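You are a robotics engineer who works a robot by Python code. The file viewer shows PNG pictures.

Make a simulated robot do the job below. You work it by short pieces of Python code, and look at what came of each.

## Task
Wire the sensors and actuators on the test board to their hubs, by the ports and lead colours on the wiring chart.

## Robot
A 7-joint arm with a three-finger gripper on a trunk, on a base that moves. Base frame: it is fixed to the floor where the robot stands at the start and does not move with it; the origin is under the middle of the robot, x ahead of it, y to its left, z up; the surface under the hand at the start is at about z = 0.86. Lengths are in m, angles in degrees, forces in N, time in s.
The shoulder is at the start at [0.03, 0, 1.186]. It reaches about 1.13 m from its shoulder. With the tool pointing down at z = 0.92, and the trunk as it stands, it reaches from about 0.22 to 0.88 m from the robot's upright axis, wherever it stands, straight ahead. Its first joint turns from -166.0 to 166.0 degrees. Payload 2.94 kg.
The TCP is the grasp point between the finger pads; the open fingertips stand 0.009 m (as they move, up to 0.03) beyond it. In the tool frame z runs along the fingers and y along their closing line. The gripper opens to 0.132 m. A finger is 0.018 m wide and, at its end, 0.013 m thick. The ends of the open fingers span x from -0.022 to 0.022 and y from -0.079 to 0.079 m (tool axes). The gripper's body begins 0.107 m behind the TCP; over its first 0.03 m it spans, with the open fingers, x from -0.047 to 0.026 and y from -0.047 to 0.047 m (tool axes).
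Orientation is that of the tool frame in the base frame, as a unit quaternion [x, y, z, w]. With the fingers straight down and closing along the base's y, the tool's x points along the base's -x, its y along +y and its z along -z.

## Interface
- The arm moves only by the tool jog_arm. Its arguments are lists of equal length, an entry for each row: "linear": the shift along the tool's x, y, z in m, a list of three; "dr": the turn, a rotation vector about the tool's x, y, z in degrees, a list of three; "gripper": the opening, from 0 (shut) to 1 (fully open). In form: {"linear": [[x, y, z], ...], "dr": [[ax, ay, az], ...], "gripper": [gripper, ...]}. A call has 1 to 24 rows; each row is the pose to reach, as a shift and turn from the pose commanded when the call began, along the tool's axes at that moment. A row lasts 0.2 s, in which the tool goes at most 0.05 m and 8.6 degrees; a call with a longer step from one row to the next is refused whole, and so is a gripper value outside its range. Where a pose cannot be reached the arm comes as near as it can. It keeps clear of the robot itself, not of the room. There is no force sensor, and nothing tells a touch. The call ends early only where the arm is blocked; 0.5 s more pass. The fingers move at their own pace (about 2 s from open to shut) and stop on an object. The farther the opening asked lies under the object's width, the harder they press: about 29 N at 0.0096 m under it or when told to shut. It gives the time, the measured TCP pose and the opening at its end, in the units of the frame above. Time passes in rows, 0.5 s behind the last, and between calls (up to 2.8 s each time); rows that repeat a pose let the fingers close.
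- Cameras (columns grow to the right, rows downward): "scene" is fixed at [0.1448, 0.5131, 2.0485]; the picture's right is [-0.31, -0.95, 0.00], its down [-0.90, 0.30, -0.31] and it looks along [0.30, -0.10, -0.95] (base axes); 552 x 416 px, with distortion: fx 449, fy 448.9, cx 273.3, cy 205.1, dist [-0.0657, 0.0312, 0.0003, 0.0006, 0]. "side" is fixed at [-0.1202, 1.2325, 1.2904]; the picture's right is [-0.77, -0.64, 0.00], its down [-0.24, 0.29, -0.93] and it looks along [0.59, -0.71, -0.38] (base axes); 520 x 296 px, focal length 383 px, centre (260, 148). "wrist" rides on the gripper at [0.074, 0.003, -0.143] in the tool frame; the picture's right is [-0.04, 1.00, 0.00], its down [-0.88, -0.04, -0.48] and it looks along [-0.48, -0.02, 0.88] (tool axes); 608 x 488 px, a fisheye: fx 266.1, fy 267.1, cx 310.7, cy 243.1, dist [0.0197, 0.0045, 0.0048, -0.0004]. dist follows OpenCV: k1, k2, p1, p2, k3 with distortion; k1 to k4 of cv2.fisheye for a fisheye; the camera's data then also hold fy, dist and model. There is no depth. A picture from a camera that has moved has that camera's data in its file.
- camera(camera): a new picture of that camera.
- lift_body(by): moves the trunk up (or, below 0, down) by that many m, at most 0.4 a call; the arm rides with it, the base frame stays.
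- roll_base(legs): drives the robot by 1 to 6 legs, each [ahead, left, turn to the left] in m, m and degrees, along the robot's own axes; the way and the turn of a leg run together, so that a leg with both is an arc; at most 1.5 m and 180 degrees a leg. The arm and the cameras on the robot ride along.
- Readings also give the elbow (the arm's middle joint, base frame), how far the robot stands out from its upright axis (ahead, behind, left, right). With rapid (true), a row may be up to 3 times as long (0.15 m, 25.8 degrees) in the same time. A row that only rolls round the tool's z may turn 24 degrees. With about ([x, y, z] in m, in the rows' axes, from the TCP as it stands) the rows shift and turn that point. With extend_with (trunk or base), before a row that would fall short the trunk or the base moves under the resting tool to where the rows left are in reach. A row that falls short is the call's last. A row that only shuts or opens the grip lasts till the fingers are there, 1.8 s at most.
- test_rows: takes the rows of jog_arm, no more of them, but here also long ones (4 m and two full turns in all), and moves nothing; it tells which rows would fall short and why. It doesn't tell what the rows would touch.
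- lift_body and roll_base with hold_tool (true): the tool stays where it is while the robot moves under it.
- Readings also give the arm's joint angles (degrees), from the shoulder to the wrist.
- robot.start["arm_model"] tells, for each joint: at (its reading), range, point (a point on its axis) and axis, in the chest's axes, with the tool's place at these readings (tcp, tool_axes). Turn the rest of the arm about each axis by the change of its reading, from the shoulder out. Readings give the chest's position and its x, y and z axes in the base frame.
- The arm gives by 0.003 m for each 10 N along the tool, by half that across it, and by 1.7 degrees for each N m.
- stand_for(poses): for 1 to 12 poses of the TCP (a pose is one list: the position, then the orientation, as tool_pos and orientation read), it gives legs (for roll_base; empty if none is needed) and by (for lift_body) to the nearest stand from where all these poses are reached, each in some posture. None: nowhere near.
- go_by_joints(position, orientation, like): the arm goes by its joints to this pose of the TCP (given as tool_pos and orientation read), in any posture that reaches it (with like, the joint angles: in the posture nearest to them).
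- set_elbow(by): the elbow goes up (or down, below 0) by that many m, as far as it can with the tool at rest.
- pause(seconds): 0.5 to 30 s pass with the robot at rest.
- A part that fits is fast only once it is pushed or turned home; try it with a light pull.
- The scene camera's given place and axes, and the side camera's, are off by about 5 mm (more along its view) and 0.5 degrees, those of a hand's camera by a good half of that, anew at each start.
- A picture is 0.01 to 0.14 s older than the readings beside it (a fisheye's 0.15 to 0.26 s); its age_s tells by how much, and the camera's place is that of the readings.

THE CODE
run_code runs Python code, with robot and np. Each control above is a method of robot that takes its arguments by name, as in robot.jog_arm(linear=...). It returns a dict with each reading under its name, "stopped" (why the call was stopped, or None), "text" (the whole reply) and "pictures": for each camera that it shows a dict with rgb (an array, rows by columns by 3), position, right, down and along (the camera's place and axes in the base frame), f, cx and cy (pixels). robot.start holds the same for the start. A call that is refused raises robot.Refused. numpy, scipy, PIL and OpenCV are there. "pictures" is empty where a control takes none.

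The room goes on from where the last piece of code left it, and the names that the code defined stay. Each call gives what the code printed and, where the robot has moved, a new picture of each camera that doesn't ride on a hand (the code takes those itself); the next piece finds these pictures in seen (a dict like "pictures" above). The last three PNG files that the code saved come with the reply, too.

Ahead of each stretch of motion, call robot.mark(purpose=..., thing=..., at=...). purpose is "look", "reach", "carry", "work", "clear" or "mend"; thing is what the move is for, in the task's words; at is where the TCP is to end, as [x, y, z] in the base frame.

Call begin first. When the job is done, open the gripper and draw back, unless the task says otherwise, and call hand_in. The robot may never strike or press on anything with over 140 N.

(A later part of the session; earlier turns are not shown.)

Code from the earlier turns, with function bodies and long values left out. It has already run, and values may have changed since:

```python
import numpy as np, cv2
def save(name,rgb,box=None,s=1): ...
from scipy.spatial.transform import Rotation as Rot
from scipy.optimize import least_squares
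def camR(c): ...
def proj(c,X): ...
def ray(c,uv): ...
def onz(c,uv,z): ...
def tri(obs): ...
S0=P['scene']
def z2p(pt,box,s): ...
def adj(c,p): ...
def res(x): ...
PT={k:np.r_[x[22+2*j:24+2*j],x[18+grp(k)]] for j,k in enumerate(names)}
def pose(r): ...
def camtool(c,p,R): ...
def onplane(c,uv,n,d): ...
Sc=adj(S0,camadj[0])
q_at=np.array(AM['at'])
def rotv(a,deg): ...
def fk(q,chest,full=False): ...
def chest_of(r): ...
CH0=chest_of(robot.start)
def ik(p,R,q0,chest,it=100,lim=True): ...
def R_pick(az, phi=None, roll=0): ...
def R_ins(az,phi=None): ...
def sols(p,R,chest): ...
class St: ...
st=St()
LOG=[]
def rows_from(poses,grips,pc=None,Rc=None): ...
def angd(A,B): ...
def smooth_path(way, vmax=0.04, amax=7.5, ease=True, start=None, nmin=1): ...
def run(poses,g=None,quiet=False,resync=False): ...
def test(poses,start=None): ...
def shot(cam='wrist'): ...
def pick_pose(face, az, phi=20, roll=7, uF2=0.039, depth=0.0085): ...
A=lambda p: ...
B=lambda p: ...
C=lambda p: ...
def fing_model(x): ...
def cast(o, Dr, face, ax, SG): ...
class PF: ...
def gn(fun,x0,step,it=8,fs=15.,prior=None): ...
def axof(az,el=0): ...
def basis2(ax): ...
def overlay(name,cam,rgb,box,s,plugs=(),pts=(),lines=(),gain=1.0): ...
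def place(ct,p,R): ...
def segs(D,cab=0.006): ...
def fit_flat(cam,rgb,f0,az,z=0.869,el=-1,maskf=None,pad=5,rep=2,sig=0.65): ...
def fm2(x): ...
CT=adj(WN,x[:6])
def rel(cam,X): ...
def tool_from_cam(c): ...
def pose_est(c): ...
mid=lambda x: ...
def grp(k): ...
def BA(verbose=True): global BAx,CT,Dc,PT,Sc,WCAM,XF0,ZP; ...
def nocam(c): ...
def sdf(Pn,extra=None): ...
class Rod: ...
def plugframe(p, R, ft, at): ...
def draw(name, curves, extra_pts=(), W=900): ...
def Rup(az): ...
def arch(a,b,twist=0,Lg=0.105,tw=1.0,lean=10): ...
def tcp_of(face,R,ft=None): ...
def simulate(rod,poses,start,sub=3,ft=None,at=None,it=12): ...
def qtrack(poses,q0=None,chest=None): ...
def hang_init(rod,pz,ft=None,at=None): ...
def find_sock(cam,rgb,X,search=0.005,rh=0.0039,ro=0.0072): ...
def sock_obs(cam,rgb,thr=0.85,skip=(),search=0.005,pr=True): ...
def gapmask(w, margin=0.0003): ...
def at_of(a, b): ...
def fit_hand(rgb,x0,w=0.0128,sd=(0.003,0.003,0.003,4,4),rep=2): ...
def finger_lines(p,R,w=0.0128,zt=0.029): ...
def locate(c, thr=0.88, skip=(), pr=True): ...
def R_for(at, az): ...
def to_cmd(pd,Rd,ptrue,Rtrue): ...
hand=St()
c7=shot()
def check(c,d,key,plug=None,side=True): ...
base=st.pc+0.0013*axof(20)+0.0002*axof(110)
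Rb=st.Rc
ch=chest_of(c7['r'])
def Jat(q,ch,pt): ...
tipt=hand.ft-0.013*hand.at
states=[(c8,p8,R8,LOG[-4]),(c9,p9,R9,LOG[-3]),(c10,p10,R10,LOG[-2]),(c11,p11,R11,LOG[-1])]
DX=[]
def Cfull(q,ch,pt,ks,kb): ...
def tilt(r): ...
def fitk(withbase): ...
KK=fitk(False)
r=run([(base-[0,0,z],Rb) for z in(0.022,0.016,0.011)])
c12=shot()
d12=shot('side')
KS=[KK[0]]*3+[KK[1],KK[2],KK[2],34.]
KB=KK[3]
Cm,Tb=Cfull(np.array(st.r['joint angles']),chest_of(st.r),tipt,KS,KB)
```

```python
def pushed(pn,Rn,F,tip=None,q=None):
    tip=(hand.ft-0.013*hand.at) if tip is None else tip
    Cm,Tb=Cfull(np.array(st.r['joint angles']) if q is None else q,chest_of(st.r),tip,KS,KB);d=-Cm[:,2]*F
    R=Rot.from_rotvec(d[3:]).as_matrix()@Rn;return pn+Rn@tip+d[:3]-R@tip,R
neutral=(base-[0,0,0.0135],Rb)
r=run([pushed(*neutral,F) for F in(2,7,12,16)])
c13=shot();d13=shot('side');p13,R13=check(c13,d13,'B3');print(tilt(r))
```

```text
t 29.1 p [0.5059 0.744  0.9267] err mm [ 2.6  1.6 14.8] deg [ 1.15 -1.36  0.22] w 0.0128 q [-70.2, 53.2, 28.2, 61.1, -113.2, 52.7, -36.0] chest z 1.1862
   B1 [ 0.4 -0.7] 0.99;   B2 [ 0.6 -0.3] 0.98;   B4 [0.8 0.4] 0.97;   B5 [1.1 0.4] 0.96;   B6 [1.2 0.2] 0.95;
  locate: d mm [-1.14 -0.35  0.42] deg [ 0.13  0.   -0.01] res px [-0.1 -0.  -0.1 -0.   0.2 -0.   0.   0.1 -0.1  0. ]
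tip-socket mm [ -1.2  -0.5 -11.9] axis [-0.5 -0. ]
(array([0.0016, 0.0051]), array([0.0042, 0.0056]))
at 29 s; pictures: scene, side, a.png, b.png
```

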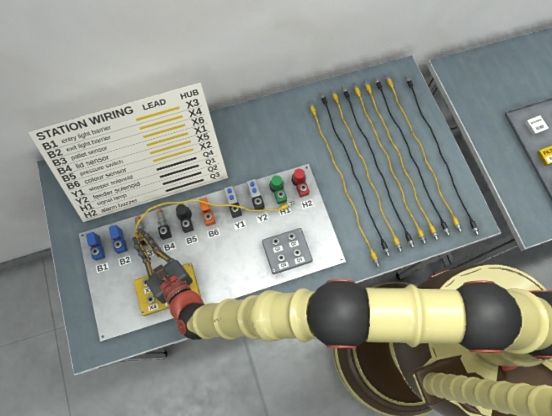

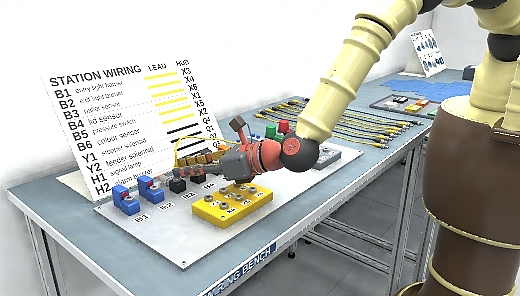

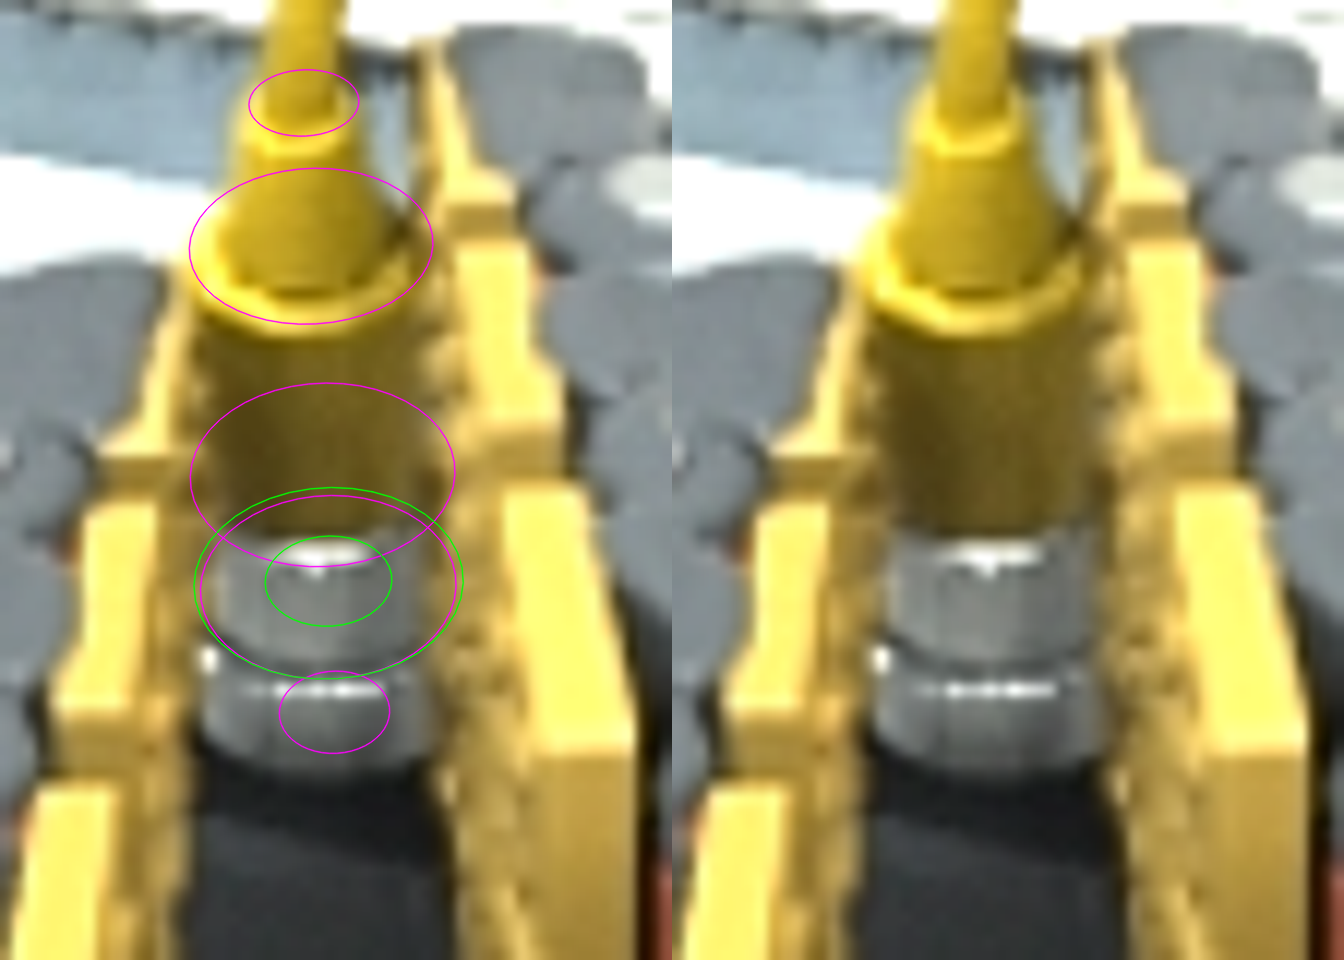

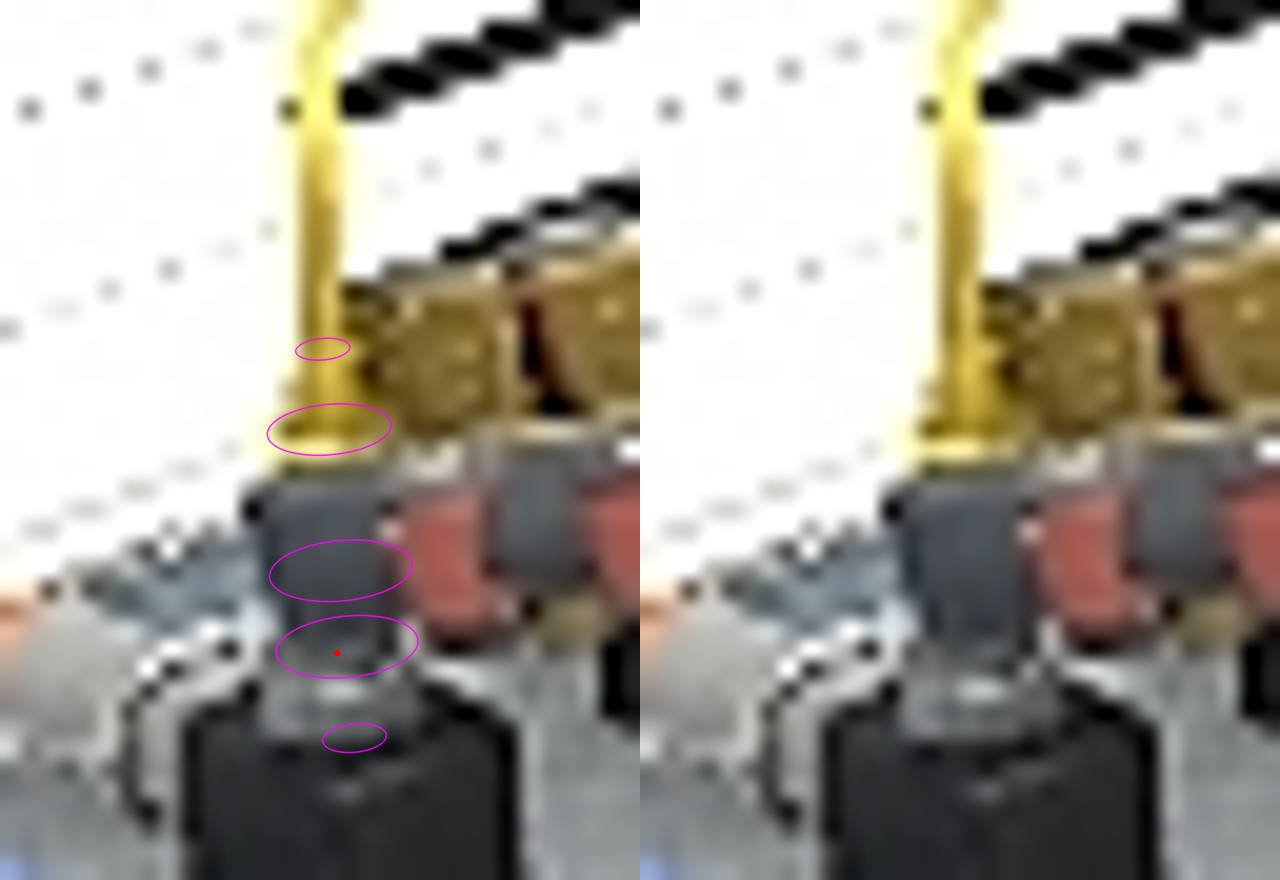

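```python
neutral=(base-[0,0,0.0145],Rb)
r=run([pushed(*neutral,F) for F in(6,-2,-5)])
c14=shot();d14=shot('side');p14,R14=check(c14,d14,'B3',side=False);print(tilt(r))
save('b.png',S0['rgb'],(230,150,350,280),8)
s14=shot('scene');save('b.png',s14['rgb'],(230,150,350,280),8)
```

```text
t 30.0 p [0.5063 0.7445 0.9271] err mm [ 0.1 -3.  -4. ] deg [-0.56  0.93 -0.24] w 0.0128 q [-70.3, 52.4, 28.1, 61.7, -111.9, 52.3, -36.9] chest z 1.1851
   B1 [1. 0.] 0.98;   B2 [1.  0.1] 0.98;   B4 [1.1 0.3] 0.97;   B5 [1.2 0.2] 0.97;   B6 [ 1.3 -0.2] 0.95;
  locate: d mm [-1.04 -0.28 -0.05] deg [0.09 0.01 0.01] res px [-0.   0.  -0.1 -0.   0.2 -0.   0.1  0.  -0.1  0. ]
tip-socket mm [ -1.4  -0.6 -12.2] axis [0.3 0.4]
(array([0.0035, 0.008 ]), array([0.0059, 0.0077]))
at 30 s; pictures: scene, side, a.png, b.png
```

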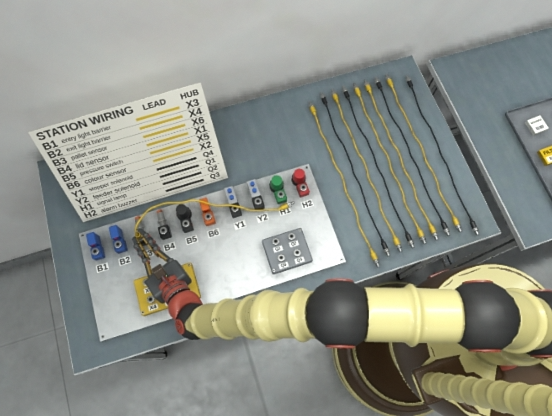

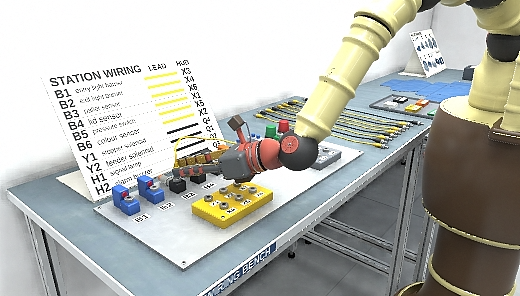

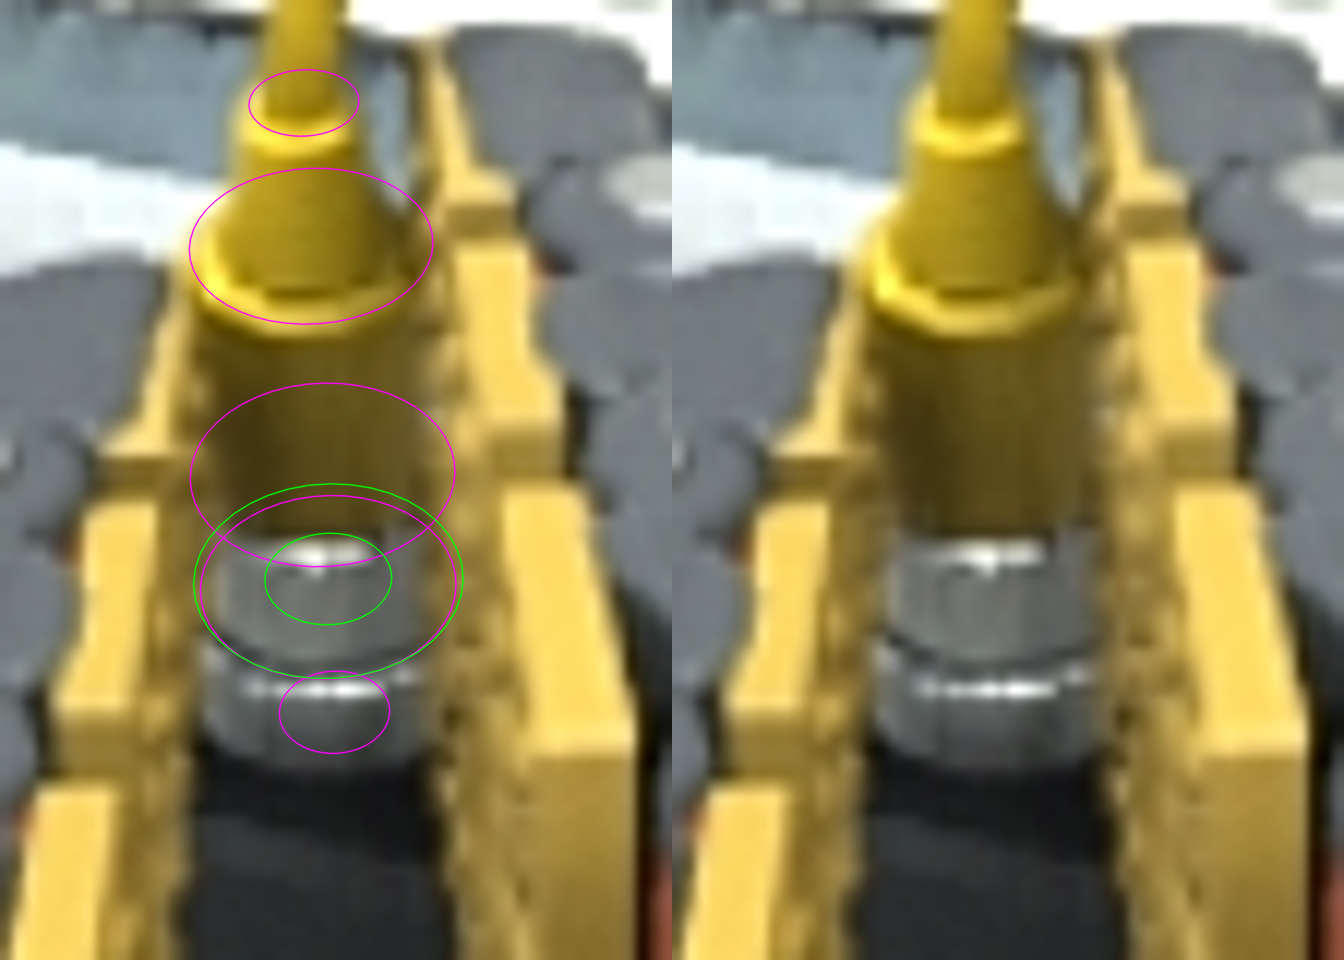

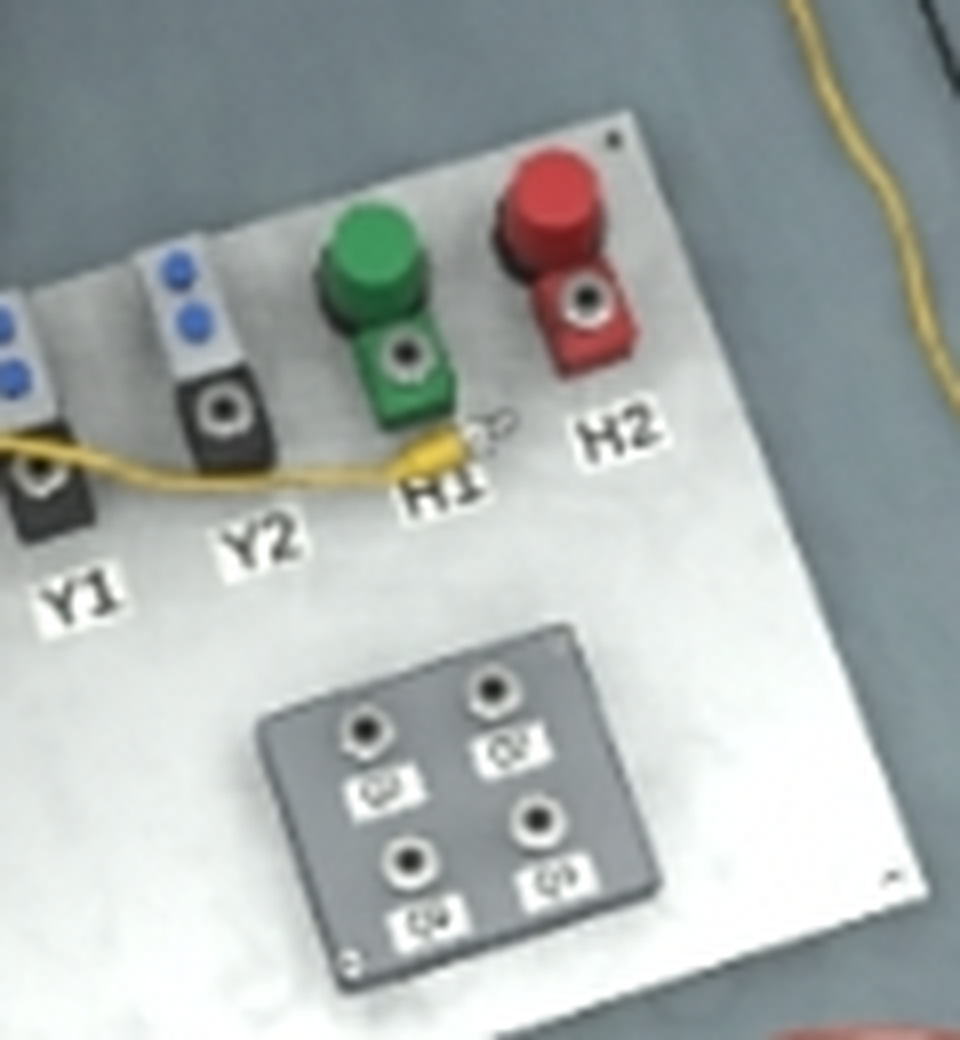

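```python
f0=onz(Sc,z2p((487,432),(230,150),8),0.871)[0]
x_,e=fit_flat(Sc,s14['rgb'],f0,95,z=0.871,pad=2);print(x_,e)
for pt in[(388,428),(455,410),(375,395),(440,377),(352,338),(420,315)]:print(pt,onz(Sc,z2p(pt,(230,150),8),0.865)[0],onz(Sc,z2p(pt,(230,150),8),0.894)[0])
th=lambda k,a,b,z:[PT[k]*[1,1,0]+[sx*a,sy*b,z] for sx,sy in[(1,1),(1,-1),(-1,-1),(-1,1),(1,1)]]
overlay('a.png',Sc,s14['rgb'],(250,170,320,230),16,[(np.r_[x_[:2],0.871],axof(x_[2]))],lines=[th('H1',.013,.013,.865),th('H1',.013,.013,.894)]);
cam14=place(CT,p14,R14)
overlay('b.png',cam14,c14['rgb'],(150,180,608,400),3,lines=[th(k,.013,.013,z) for k in('B1','B2','B4','B5','B6') for z in(.865,.894)]);
```

```text
[ 0.5069  0.3431 97.082 ] 21.64336765866624
(388, 428) [0.5197 0.3731 0.865 ] [0.5105 0.3766 0.894 ]
(455, 410) [0.5188 0.3488 0.865 ] [0.5096 0.3529 0.894 ]
(375, 395) [0.5326 0.3736 0.865 ] [0.5231 0.3771 0.894 ]
(440, 377) [0.532  0.3499 0.865 ] [0.5224 0.354  0.894 ]
(352, 338) [0.5553 0.3746 0.865 ] [0.5451 0.3781 0.894 ]
(420, 315) [0.5561 0.3492 0.865 ] [0.5459 0.3533 0.894 ]
at 30 s; pictures: a.png, b.png
```

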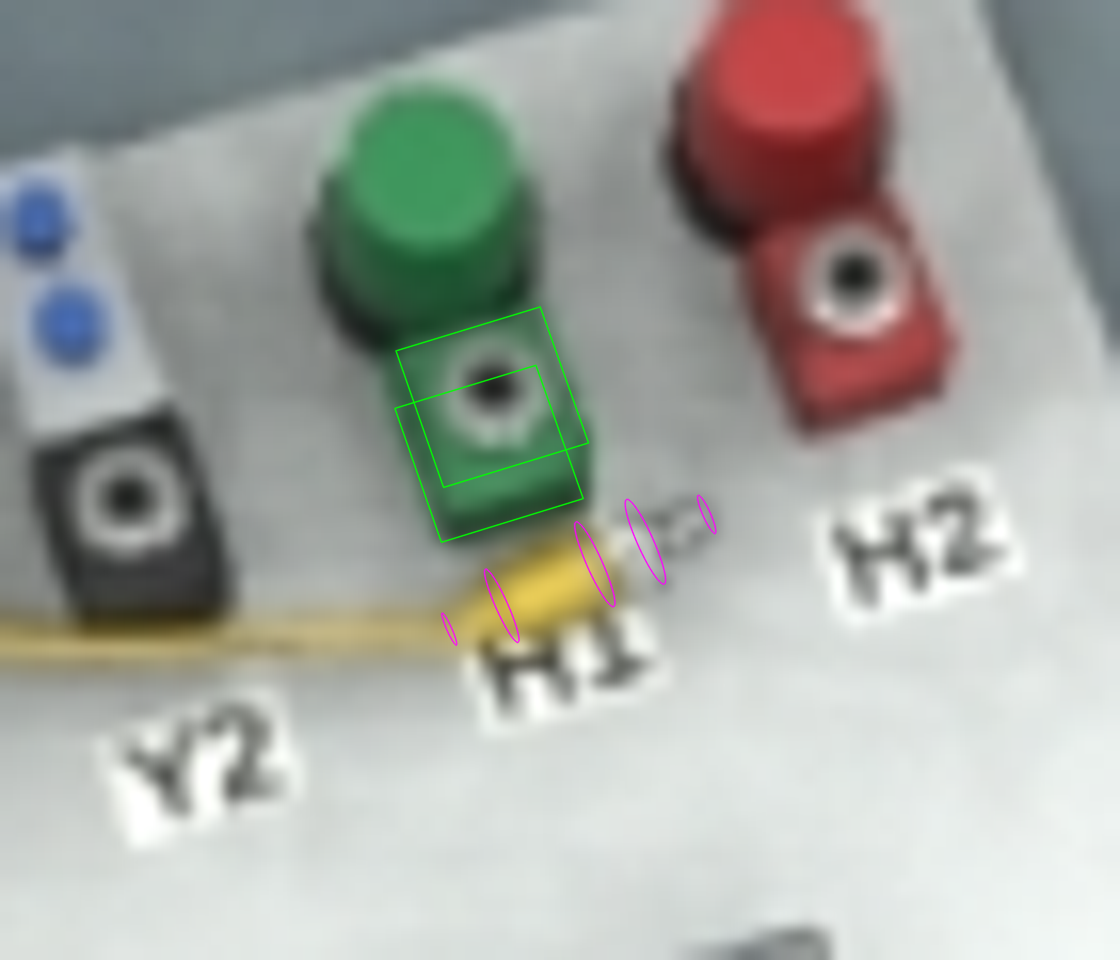

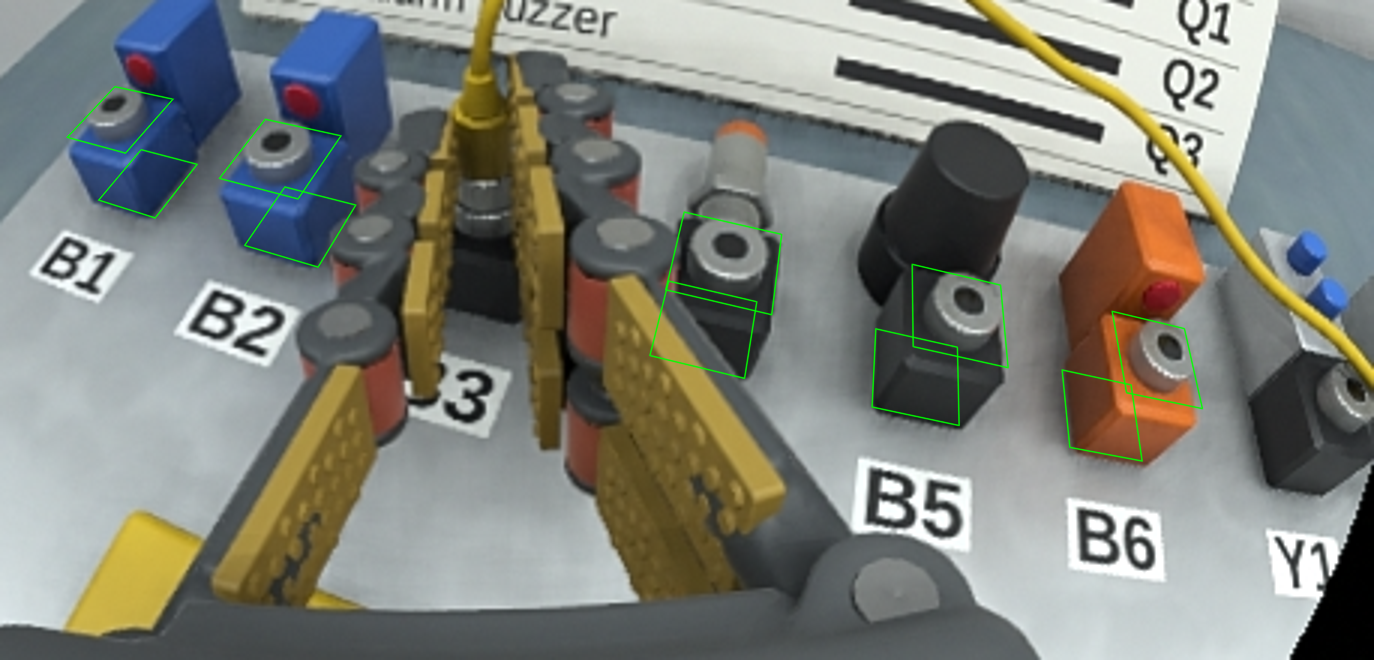

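```python
for pt in[(450,630),(400,636),(330,637),(230,637)]:print(onz(Sc,z2p(pt,(250,170),16),0.871)[0])
G=lambda w:w/0.132
robot.mark(purpose='clear',thing='yellow lead in B3',at=[0.45,0.72,0.97])
pn,Rn=neutral
back=-axof(20)
way=[(pn+back*0.05+[0,0,0.012],Rn),(np.array([0.43,0.66,1.03]),R_ins(-5,40)),(np.array([0.47,0.47,1.04]),R_pick(285,-15)),(np.array([0.498,0.400,0.965]),R_pick(270,0))]
path=smooth_path(way,vmax=0.04,amax=7.5,start=neutral)
print(len(path));print(np.round(qtrack(path)[::3]));print(test(path))
```

```text
[0.502  0.3802 0.871 ]
[0.5036 0.3887 0.871 ]
[0.5072 0.4002 0.871 ]
[0.5125 0.4166 0.871 ]
20
[[ -72.   51.   29.   63. -112.   54.  -35.    0.]
 [ -75.   42.   25.   71.  -87.   54.  -47.    0.]
 [ -73.   39.   18.   72.  -59.   59.  -61.    0.]
 [ -68.   38.   17.   72.  -44.   63.  -56.    0.]
 [ -61.   35.   16.   73.  -30.   65.  -52.    0.]
 [ -53.   32.   16.   76.  -16.   65.  -48.    0.]
 [ -42.   26.   22.   85.   -2.   47.  -49.    0.]]
every row is in reach
at 30 s; pictures: scene, side
```

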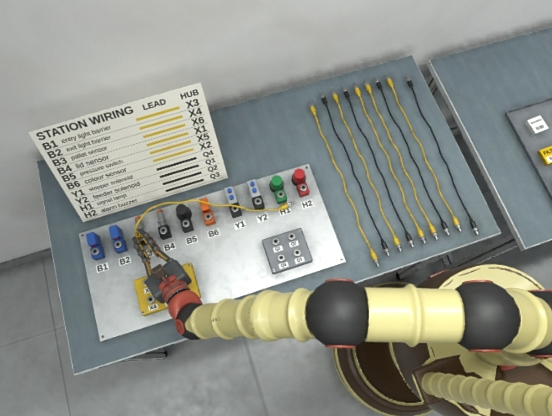

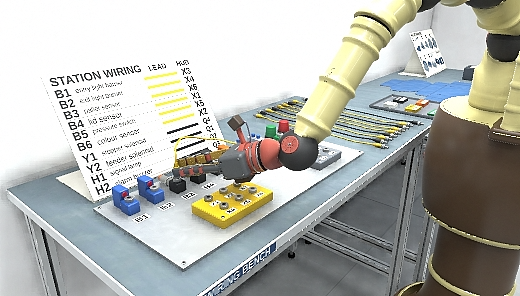

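```python
r=run([neutral,neutral]+path[:3],g=[0,G(0.026)]+[G(0.026)]*3)
c15=shot()
robot.mark(purpose='mend',thing='free plug of the yellow lead, too near H1',at=[0.477,0.40,0.896])
r=run(path[3:])
c16=shot();s16=shot('scene')
overlay('a.png',CT,c15['rgb'],(230,140,400,300),6);
p,R=locate(c16);cam16=place(CT,p,R)
overlay('b.png',CT,c16['rgb'],(200,80,420,300),5);
```

```text
t 32.1 p [0.4521 0.7089 0.9654] err mm [ 1.5 -1.1  1.7] deg [-0.25 -0.06  0.19] w 0.0257 q [-74.3, 45.3, 27.3, 69.9, -98.4, 53.8, -40.2] chest z 1.1951
t 35.9 p [0.4964 0.3983 0.9665] err mm [-1.6 -1.7  1.5] deg [-0.16  0.    0.  ] w 0.0257 q [-40.5, 25.6, 23.8, 87.3, -0.1, 43.1, -49.5] chest z 1.1965
   B5 [-1.5  0.5] 0.99;   B6 [-1.7  0.7] 0.98;   H1 [-2.1  1.4] 0.97;   H2 [-2.2  1.7] 0.95;   Q1 [-1.8  1.2] 0.95;   Q2 [-1.6  1.3] 0.93;   Q3 [-1.4  1.3] 0.97;   Q4 [-1.3  1.5] 0.98;
  locate: d mm [ 1.9  -1.48  0.81] deg [-0.04 -0.    0.07] res px [ 0.1  0.   0.1 -0.  -0.  -0.1 -0.1 -0.1 -0.3  0.1 -0.   0.1  0.   0.1  0.1 -0.1]
at 36 s; pictures: scene, side, a.png, b.png
```

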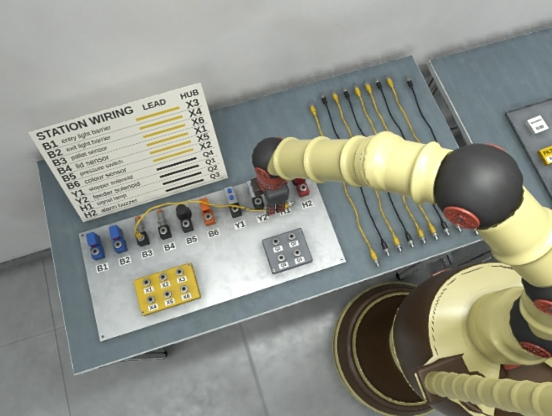

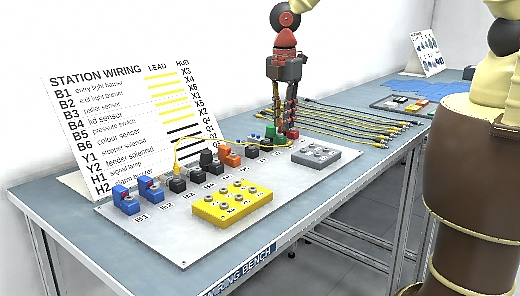

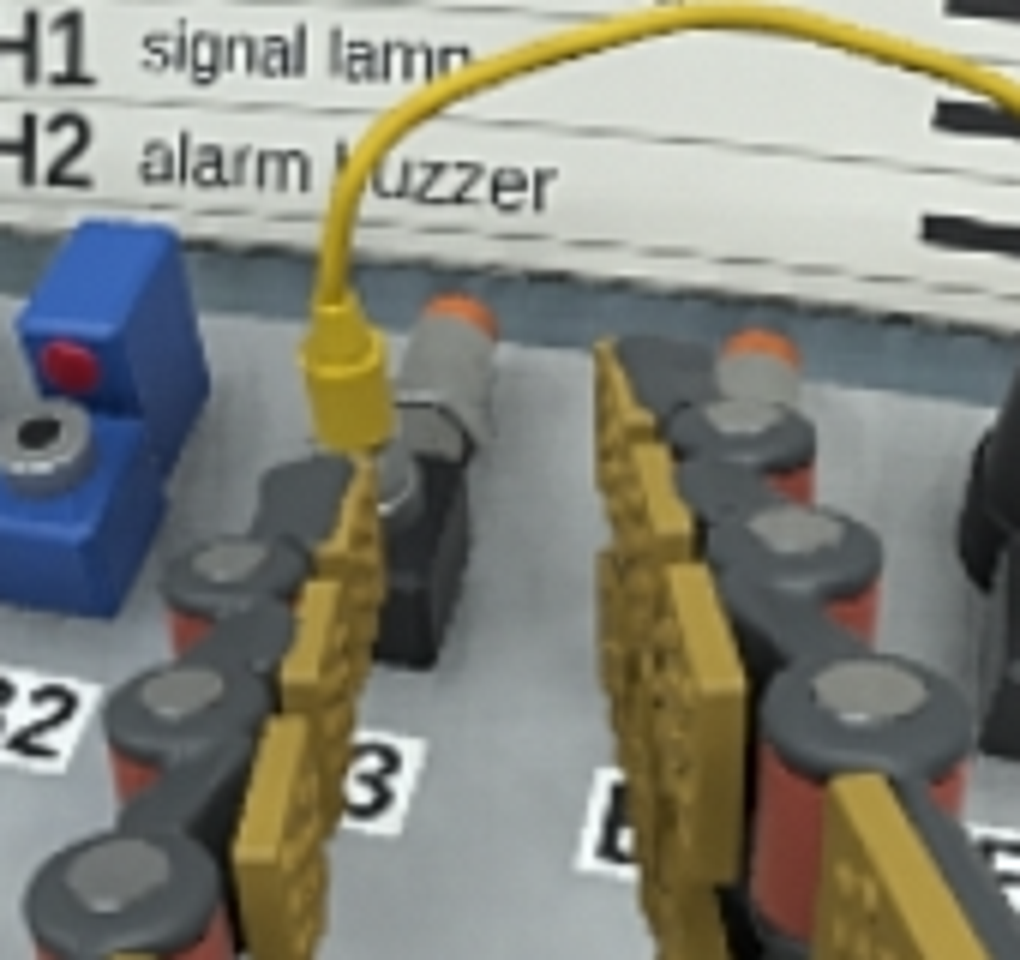

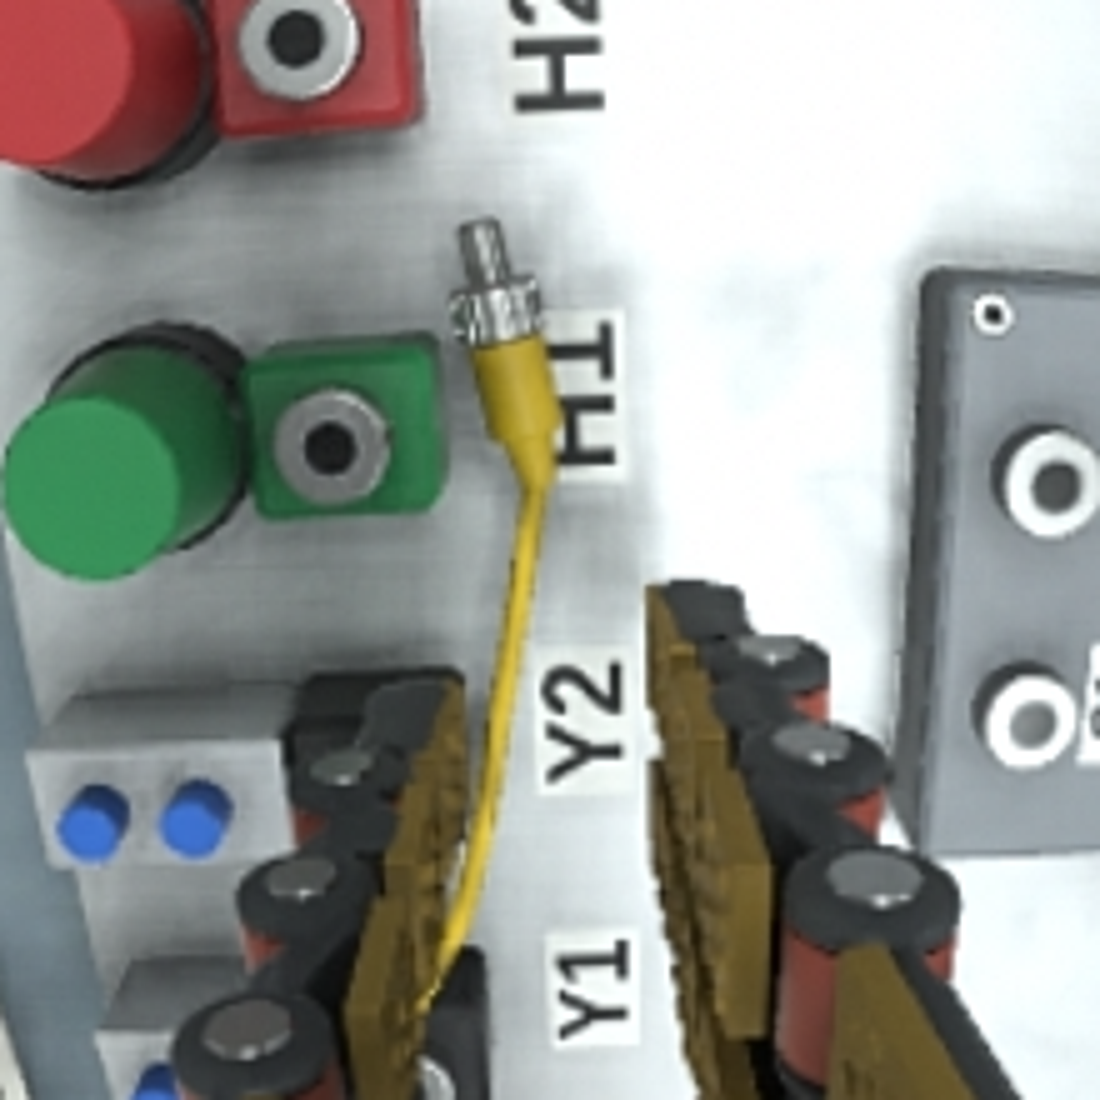

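```python
ZPB=0.8695
f0=onz(cam16,z2p((492,285),(200,80),5),ZPB)[0]
x_,e=fit_flat(cam16,c16['rgb'],f0,100,z=ZPB,pad=3);print(x_,e)
x2,e=fit_flat(Sc,s14['rgb'],f0,100,z=ZPB,pad=2);print(x2)
print(tri([(cam16,proj(cam16,np.r_[x_[:2],ZPB]+axof(x_[2])*.018)[0]),(Sc,proj(Sc,np.r_[x2[:2],ZPB]+axof(x2[2])*.018)[0])]))
for pt in[(535,490),(525,560),(515,630),(503,700),(490,780)]:print(onz(cam16,z2p(pt,(200,80),5),0.872)[0])
print(p,st.pc)
```

```text
[  0.5069   0.3414 100.7727] 28.92812292482191
[ 0.507   0.3429 97.0952]
(array([0.5043, 0.36  , 0.8685]), [array([-0.8,  0.8]), array([0.3, 0.2])])
[0.5009 0.3786 0.872 ]
[0.5034 0.3919 0.872 ]
[0.506  0.4056 0.872 ]
[0.5091 0.4198 0.872 ]
[0.5127 0.4368 0.872 ]
[0.4975 0.3971 0.9677] [0.498 0.4   0.965]
at 36 s; pictures: none, as the robot has not moved
```

```python
off=st.pc-p;Rv=st.Rc
A_=np.array([0.5016,0.396,0.8955])+off;B_=np.array([0.473,0.398,0.8955])+off
down=smooth_path([(A_+[0,0,0.03],Rv),(A_,Rv)],vmax=0.022)
sl=[(A_+(B_-A_)*t,Rv) for t in(0.1,0.35,0.65,0.9,1.0)]
up=[(B_+[0.001,0,0.012],Rv),(B_+[0.002,0,0.04],Rv)]
r=run(down+sl+up,g=[G(0.026)]*len(down)+[G(0.009)]*len(sl)+[G(0.014)]*2)
c17=shot();p,R=locate(c17)
overlay('a.png',CT,c17['rgb'],(200,80,420,300),5);
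```

```text
t 38.8 p [0.4748 0.3982 0.9348] err mm [-0.7 -2.7  2. ] deg [-0.16  0.    0.  ] w 0.0136 q [-41.8, 25.8, 26.3, 89.0, 0.0, 38.6, -48.2] chest z 1.1965
   H1 [-1.3  1.5] 0.97;   H2 [-1.4  2.2] 0.96;   Q1 [-0.4  1.1] 0.97;   Q2 [-0.3  1.3] 0.94;   Q3 [0.1 1.3] 0.96;   Q4 [0.2 1.7] 0.97;   Y2 [-1.1  0.9] 0.98;
  locate: d mm [ 0.73 -1.85  1.46] deg [-0.06 -0.02  0.05] res px [ 0.  -0.  -0.1 -0.2 -0.2  0.  -0.1  0.3  0.  -0.   0.2 -0.2  0.2  0.1]
at 39 s; pictures: scene, side, a.png
```

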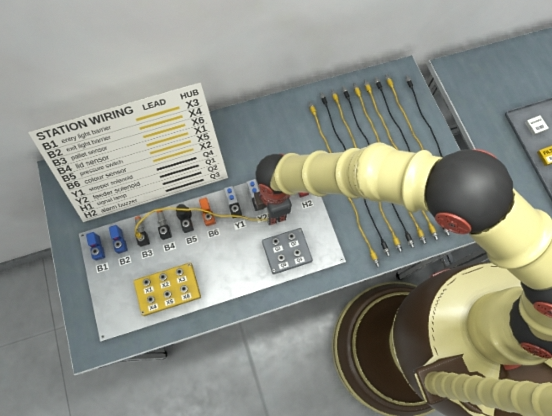

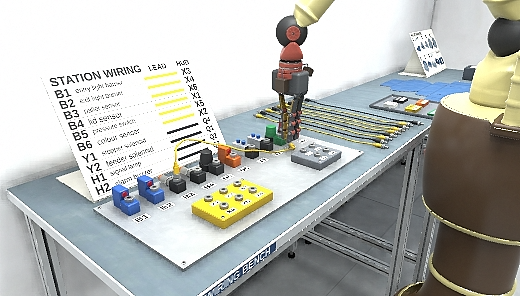

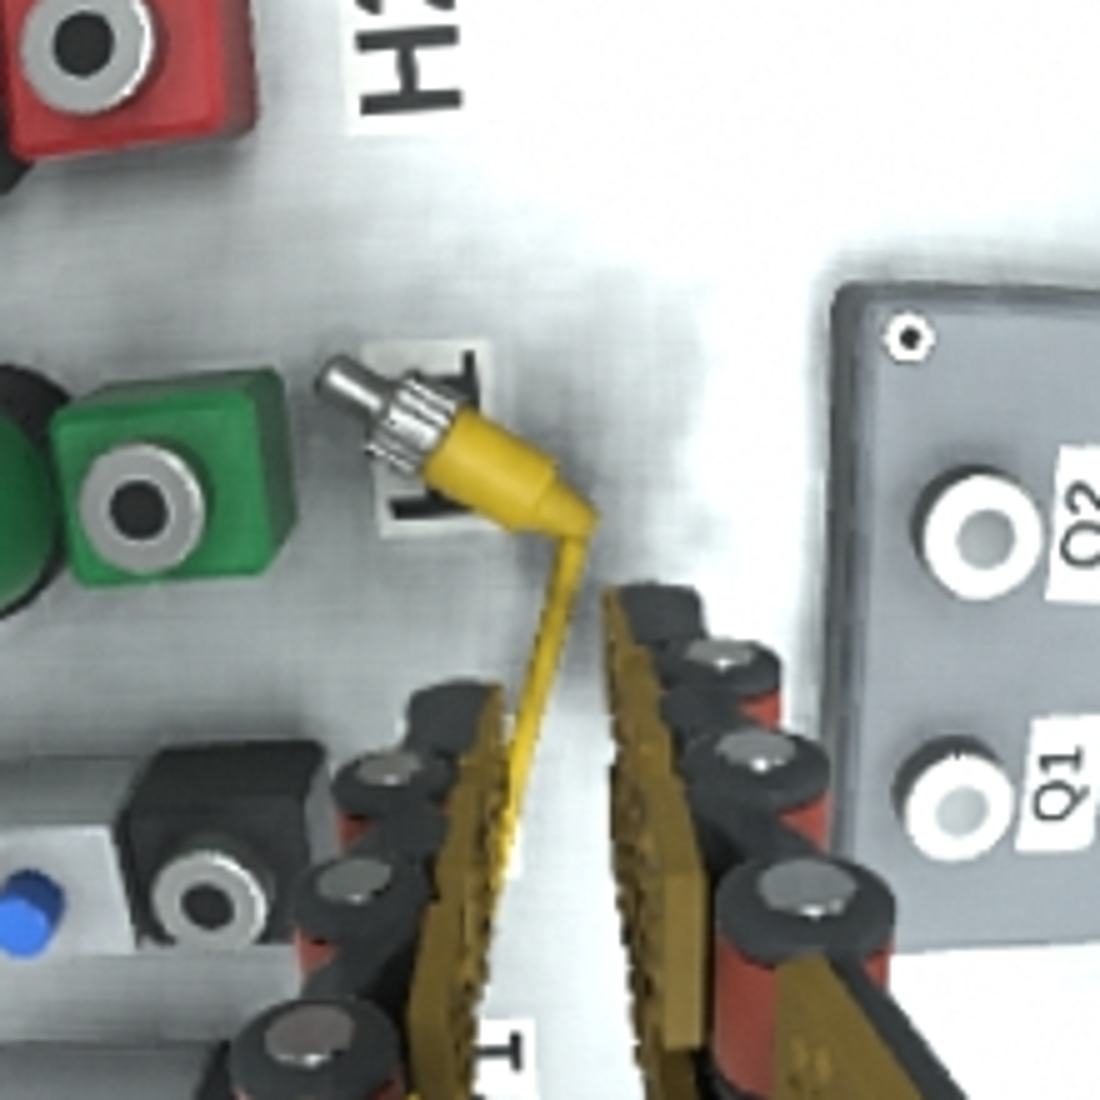

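```python
cam17=place(CT,p,R);p17,R17=p,R
f0=onz(cam17,z2p((385,408),(200,80),5),ZPB)[0]
x_,e=fit_flat(cam17,c17['rgb'],f0,148,z=ZPB,pad=3);print(x_,e)
def foot(p,R,w,zt=0.0298):
    o=[]
    for x0,x1,sy in[(-.009,.009,-1),(-.022,-.004,1),(.004,.022,1)]:
        o.append(np.array([[x0,sy*w/2,zt],[x1,sy*w/2,zt],[x1,sy*(w/2+.013),zt],[x0,sy*(w/2+.013),zt],[x0,sy*w/2,zt]])@R.T+p)
    return o
FT0=np.array([-0.0178,0,0.0365])
def grasp_pose(face,az,phi=20,roll=7,ft=None):
    R=R_pick(az,phi,0);c=axof(az);Rr=rotv(c,roll)
    if (Rr@R)[2,1]*roll<0: Rr=Rr.T
    R=Rr@R;return face-R@(FT0 if ft is None else ft),R
face=np.r_[x_[:2],ZPB];pg,Rg=grasp_pose(face,x_[2]);print(pg,[f.round(4)[:4] for f in foot(pg,Rg,0.022)])
overlay('a.png',cam17,c17['rgb'],(220,120,360,260),8,[(face,axof(x_[2],-1))],lines=foot(pg,Rg,0.022)+[th('H1',.013,.013,.865),th('H1',.013,.013,.891)]);
```

```text
[  0.5007   0.3585 147.0458] 29.930412121008974
[0.4743 0.3715 0.8975] [array([[0.4856, 0.3547, 0.8714],
       [0.4719, 0.3646, 0.8653],
       [0.4648, 0.3537, 0.8637],
       [0.4786, 0.3439, 0.8698]]), array([[0.5075, 0.366 , 0.8785],
       [0.4937, 0.3758, 0.8724],
       [0.5007, 0.3866, 0.874 ],
       [0.5145, 0.3768, 0.8801]]), array([[0.4876, 0.3802, 0.8697],
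       [0.4738, 0.39  , 0.8636],
       [0.4808, 0.4008, 0.8652],
       [0.4946, 0.391 , 0.8713]])]
at 39 s; pictures: a.png
```

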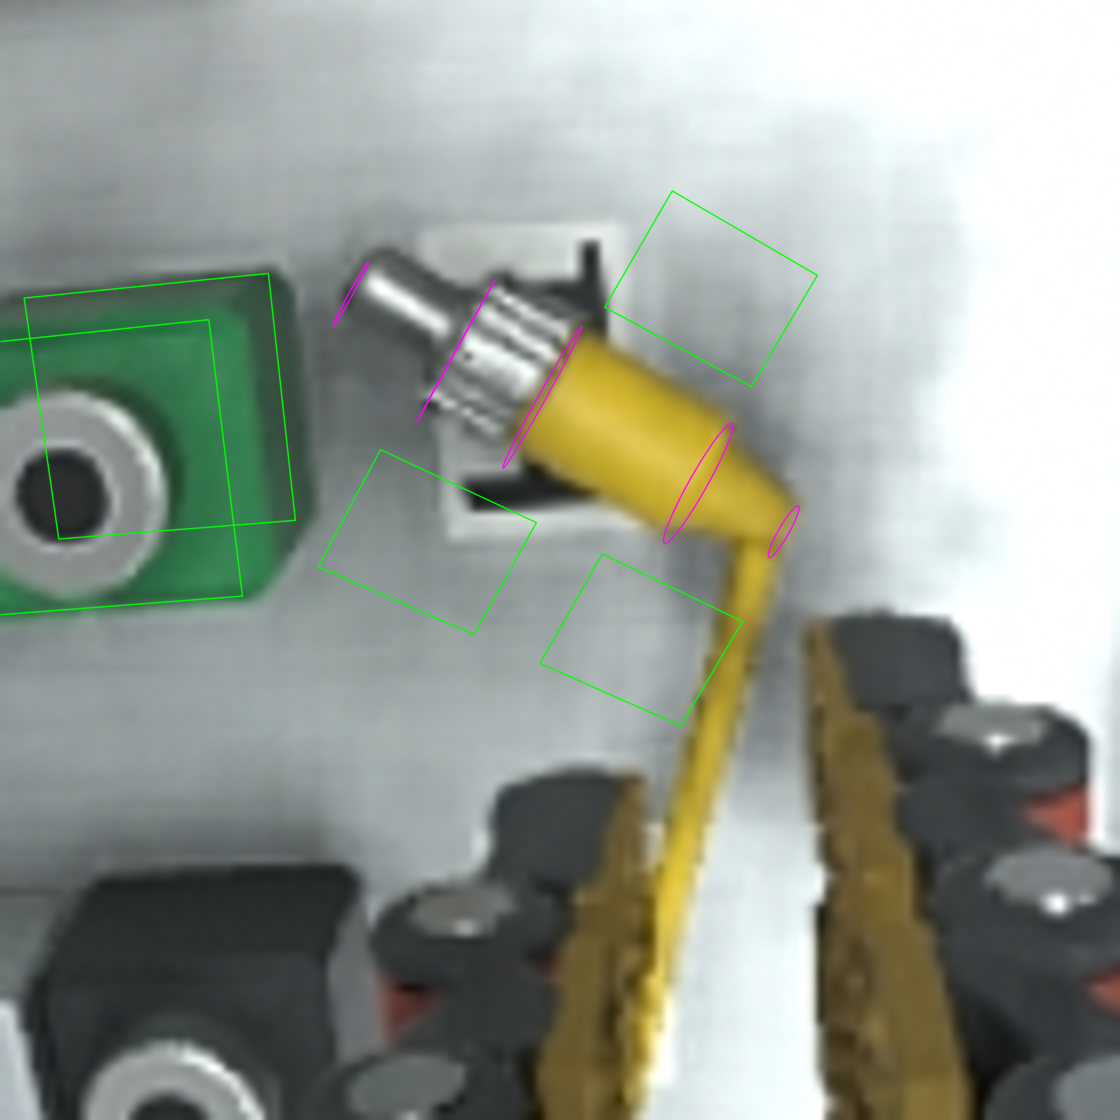

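```python
cpts=np.array([onz(cam17,z2p(pt,(220,120),8),0.868)[0] for pt in[(755,560),(720,680),(690,790),(660,920)]]);print(cpts)
off=st.pc-p17
xc=np.interp(0.408,cpts[:,1],cpts[:,0]);Rv2=R_pick(260,0)@R17.T@st.Rc
A_=np.array([xc,0.408,0.8945])+off;B_=np.array([xc+0.001,0.448,0.8965])+off
down=smooth_path([(A_+[0,0,0.02],Rv2),(A_,Rv2)],vmax=0.018)
dr_=[(A_+(B_-A_)*t,Rv2) for t in(0.15,0.45,0.8,1.0)]
poses=down+[down[-1]]+dr_+[dr_[-1]]+[(B_+[0,0,0.02],Rv2),(B_+[0,0,0.05],Rv2)]
gs=[G(0.022)]*len(down)+[G(0.002)]*5+[G(0.023)]*3
r=run(poses,g=gs)
c18=shot();p18,R18=locate(c18);cam18=place(CT,p18,R18)
overlay('a.png',CT,c18['rgb'],(200,60,420,280),5);
```

```text
[[0.4722 0.3821 0.868 ]
 [0.4763 0.3949 0.868 ]
 [0.48   0.4071 0.868 ]
 [0.4841 0.4223 0.868 ]]
t 43.4 p [0.4789 0.4508 0.9454] err mm [-2.8 -1.1  2. ] deg [ 0.23 -0.13 -0.21] w 0.023 q [-45.0, 29.7, 24.1, 83.0, 0.3, 42.7, -34.9] chest z 1.1947
   B5 [-2.1  1.1] 0.99;   B6 [-2.   1.3] 0.96;   H1 [-2.3  1.7] 0.96;   H2 [-2.3  1.6] 0.95;   Q1 [-2.4  1.3] 0.94;   Q2 [-2.3  1.7] 0.92;   Q3 [-2.5  1.6] 0.95;   Q4 [-2.4  1.8] 0.96;   Y2 [-2.2  1.6] 0.97;
  locate: d mm [ 2.18 -1.61  0.01] deg [ 0.03 -0.07  0.04] res px [ 0.1  0.1  0.2  0.   0.  -0.1 -0.  -0.1 -0.1  0.5 -0.  -0.1 -0.2  0.1 -0.1 -0.2  0.  -0.1]
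at 43 s; pictures: scene, side, a.png
```

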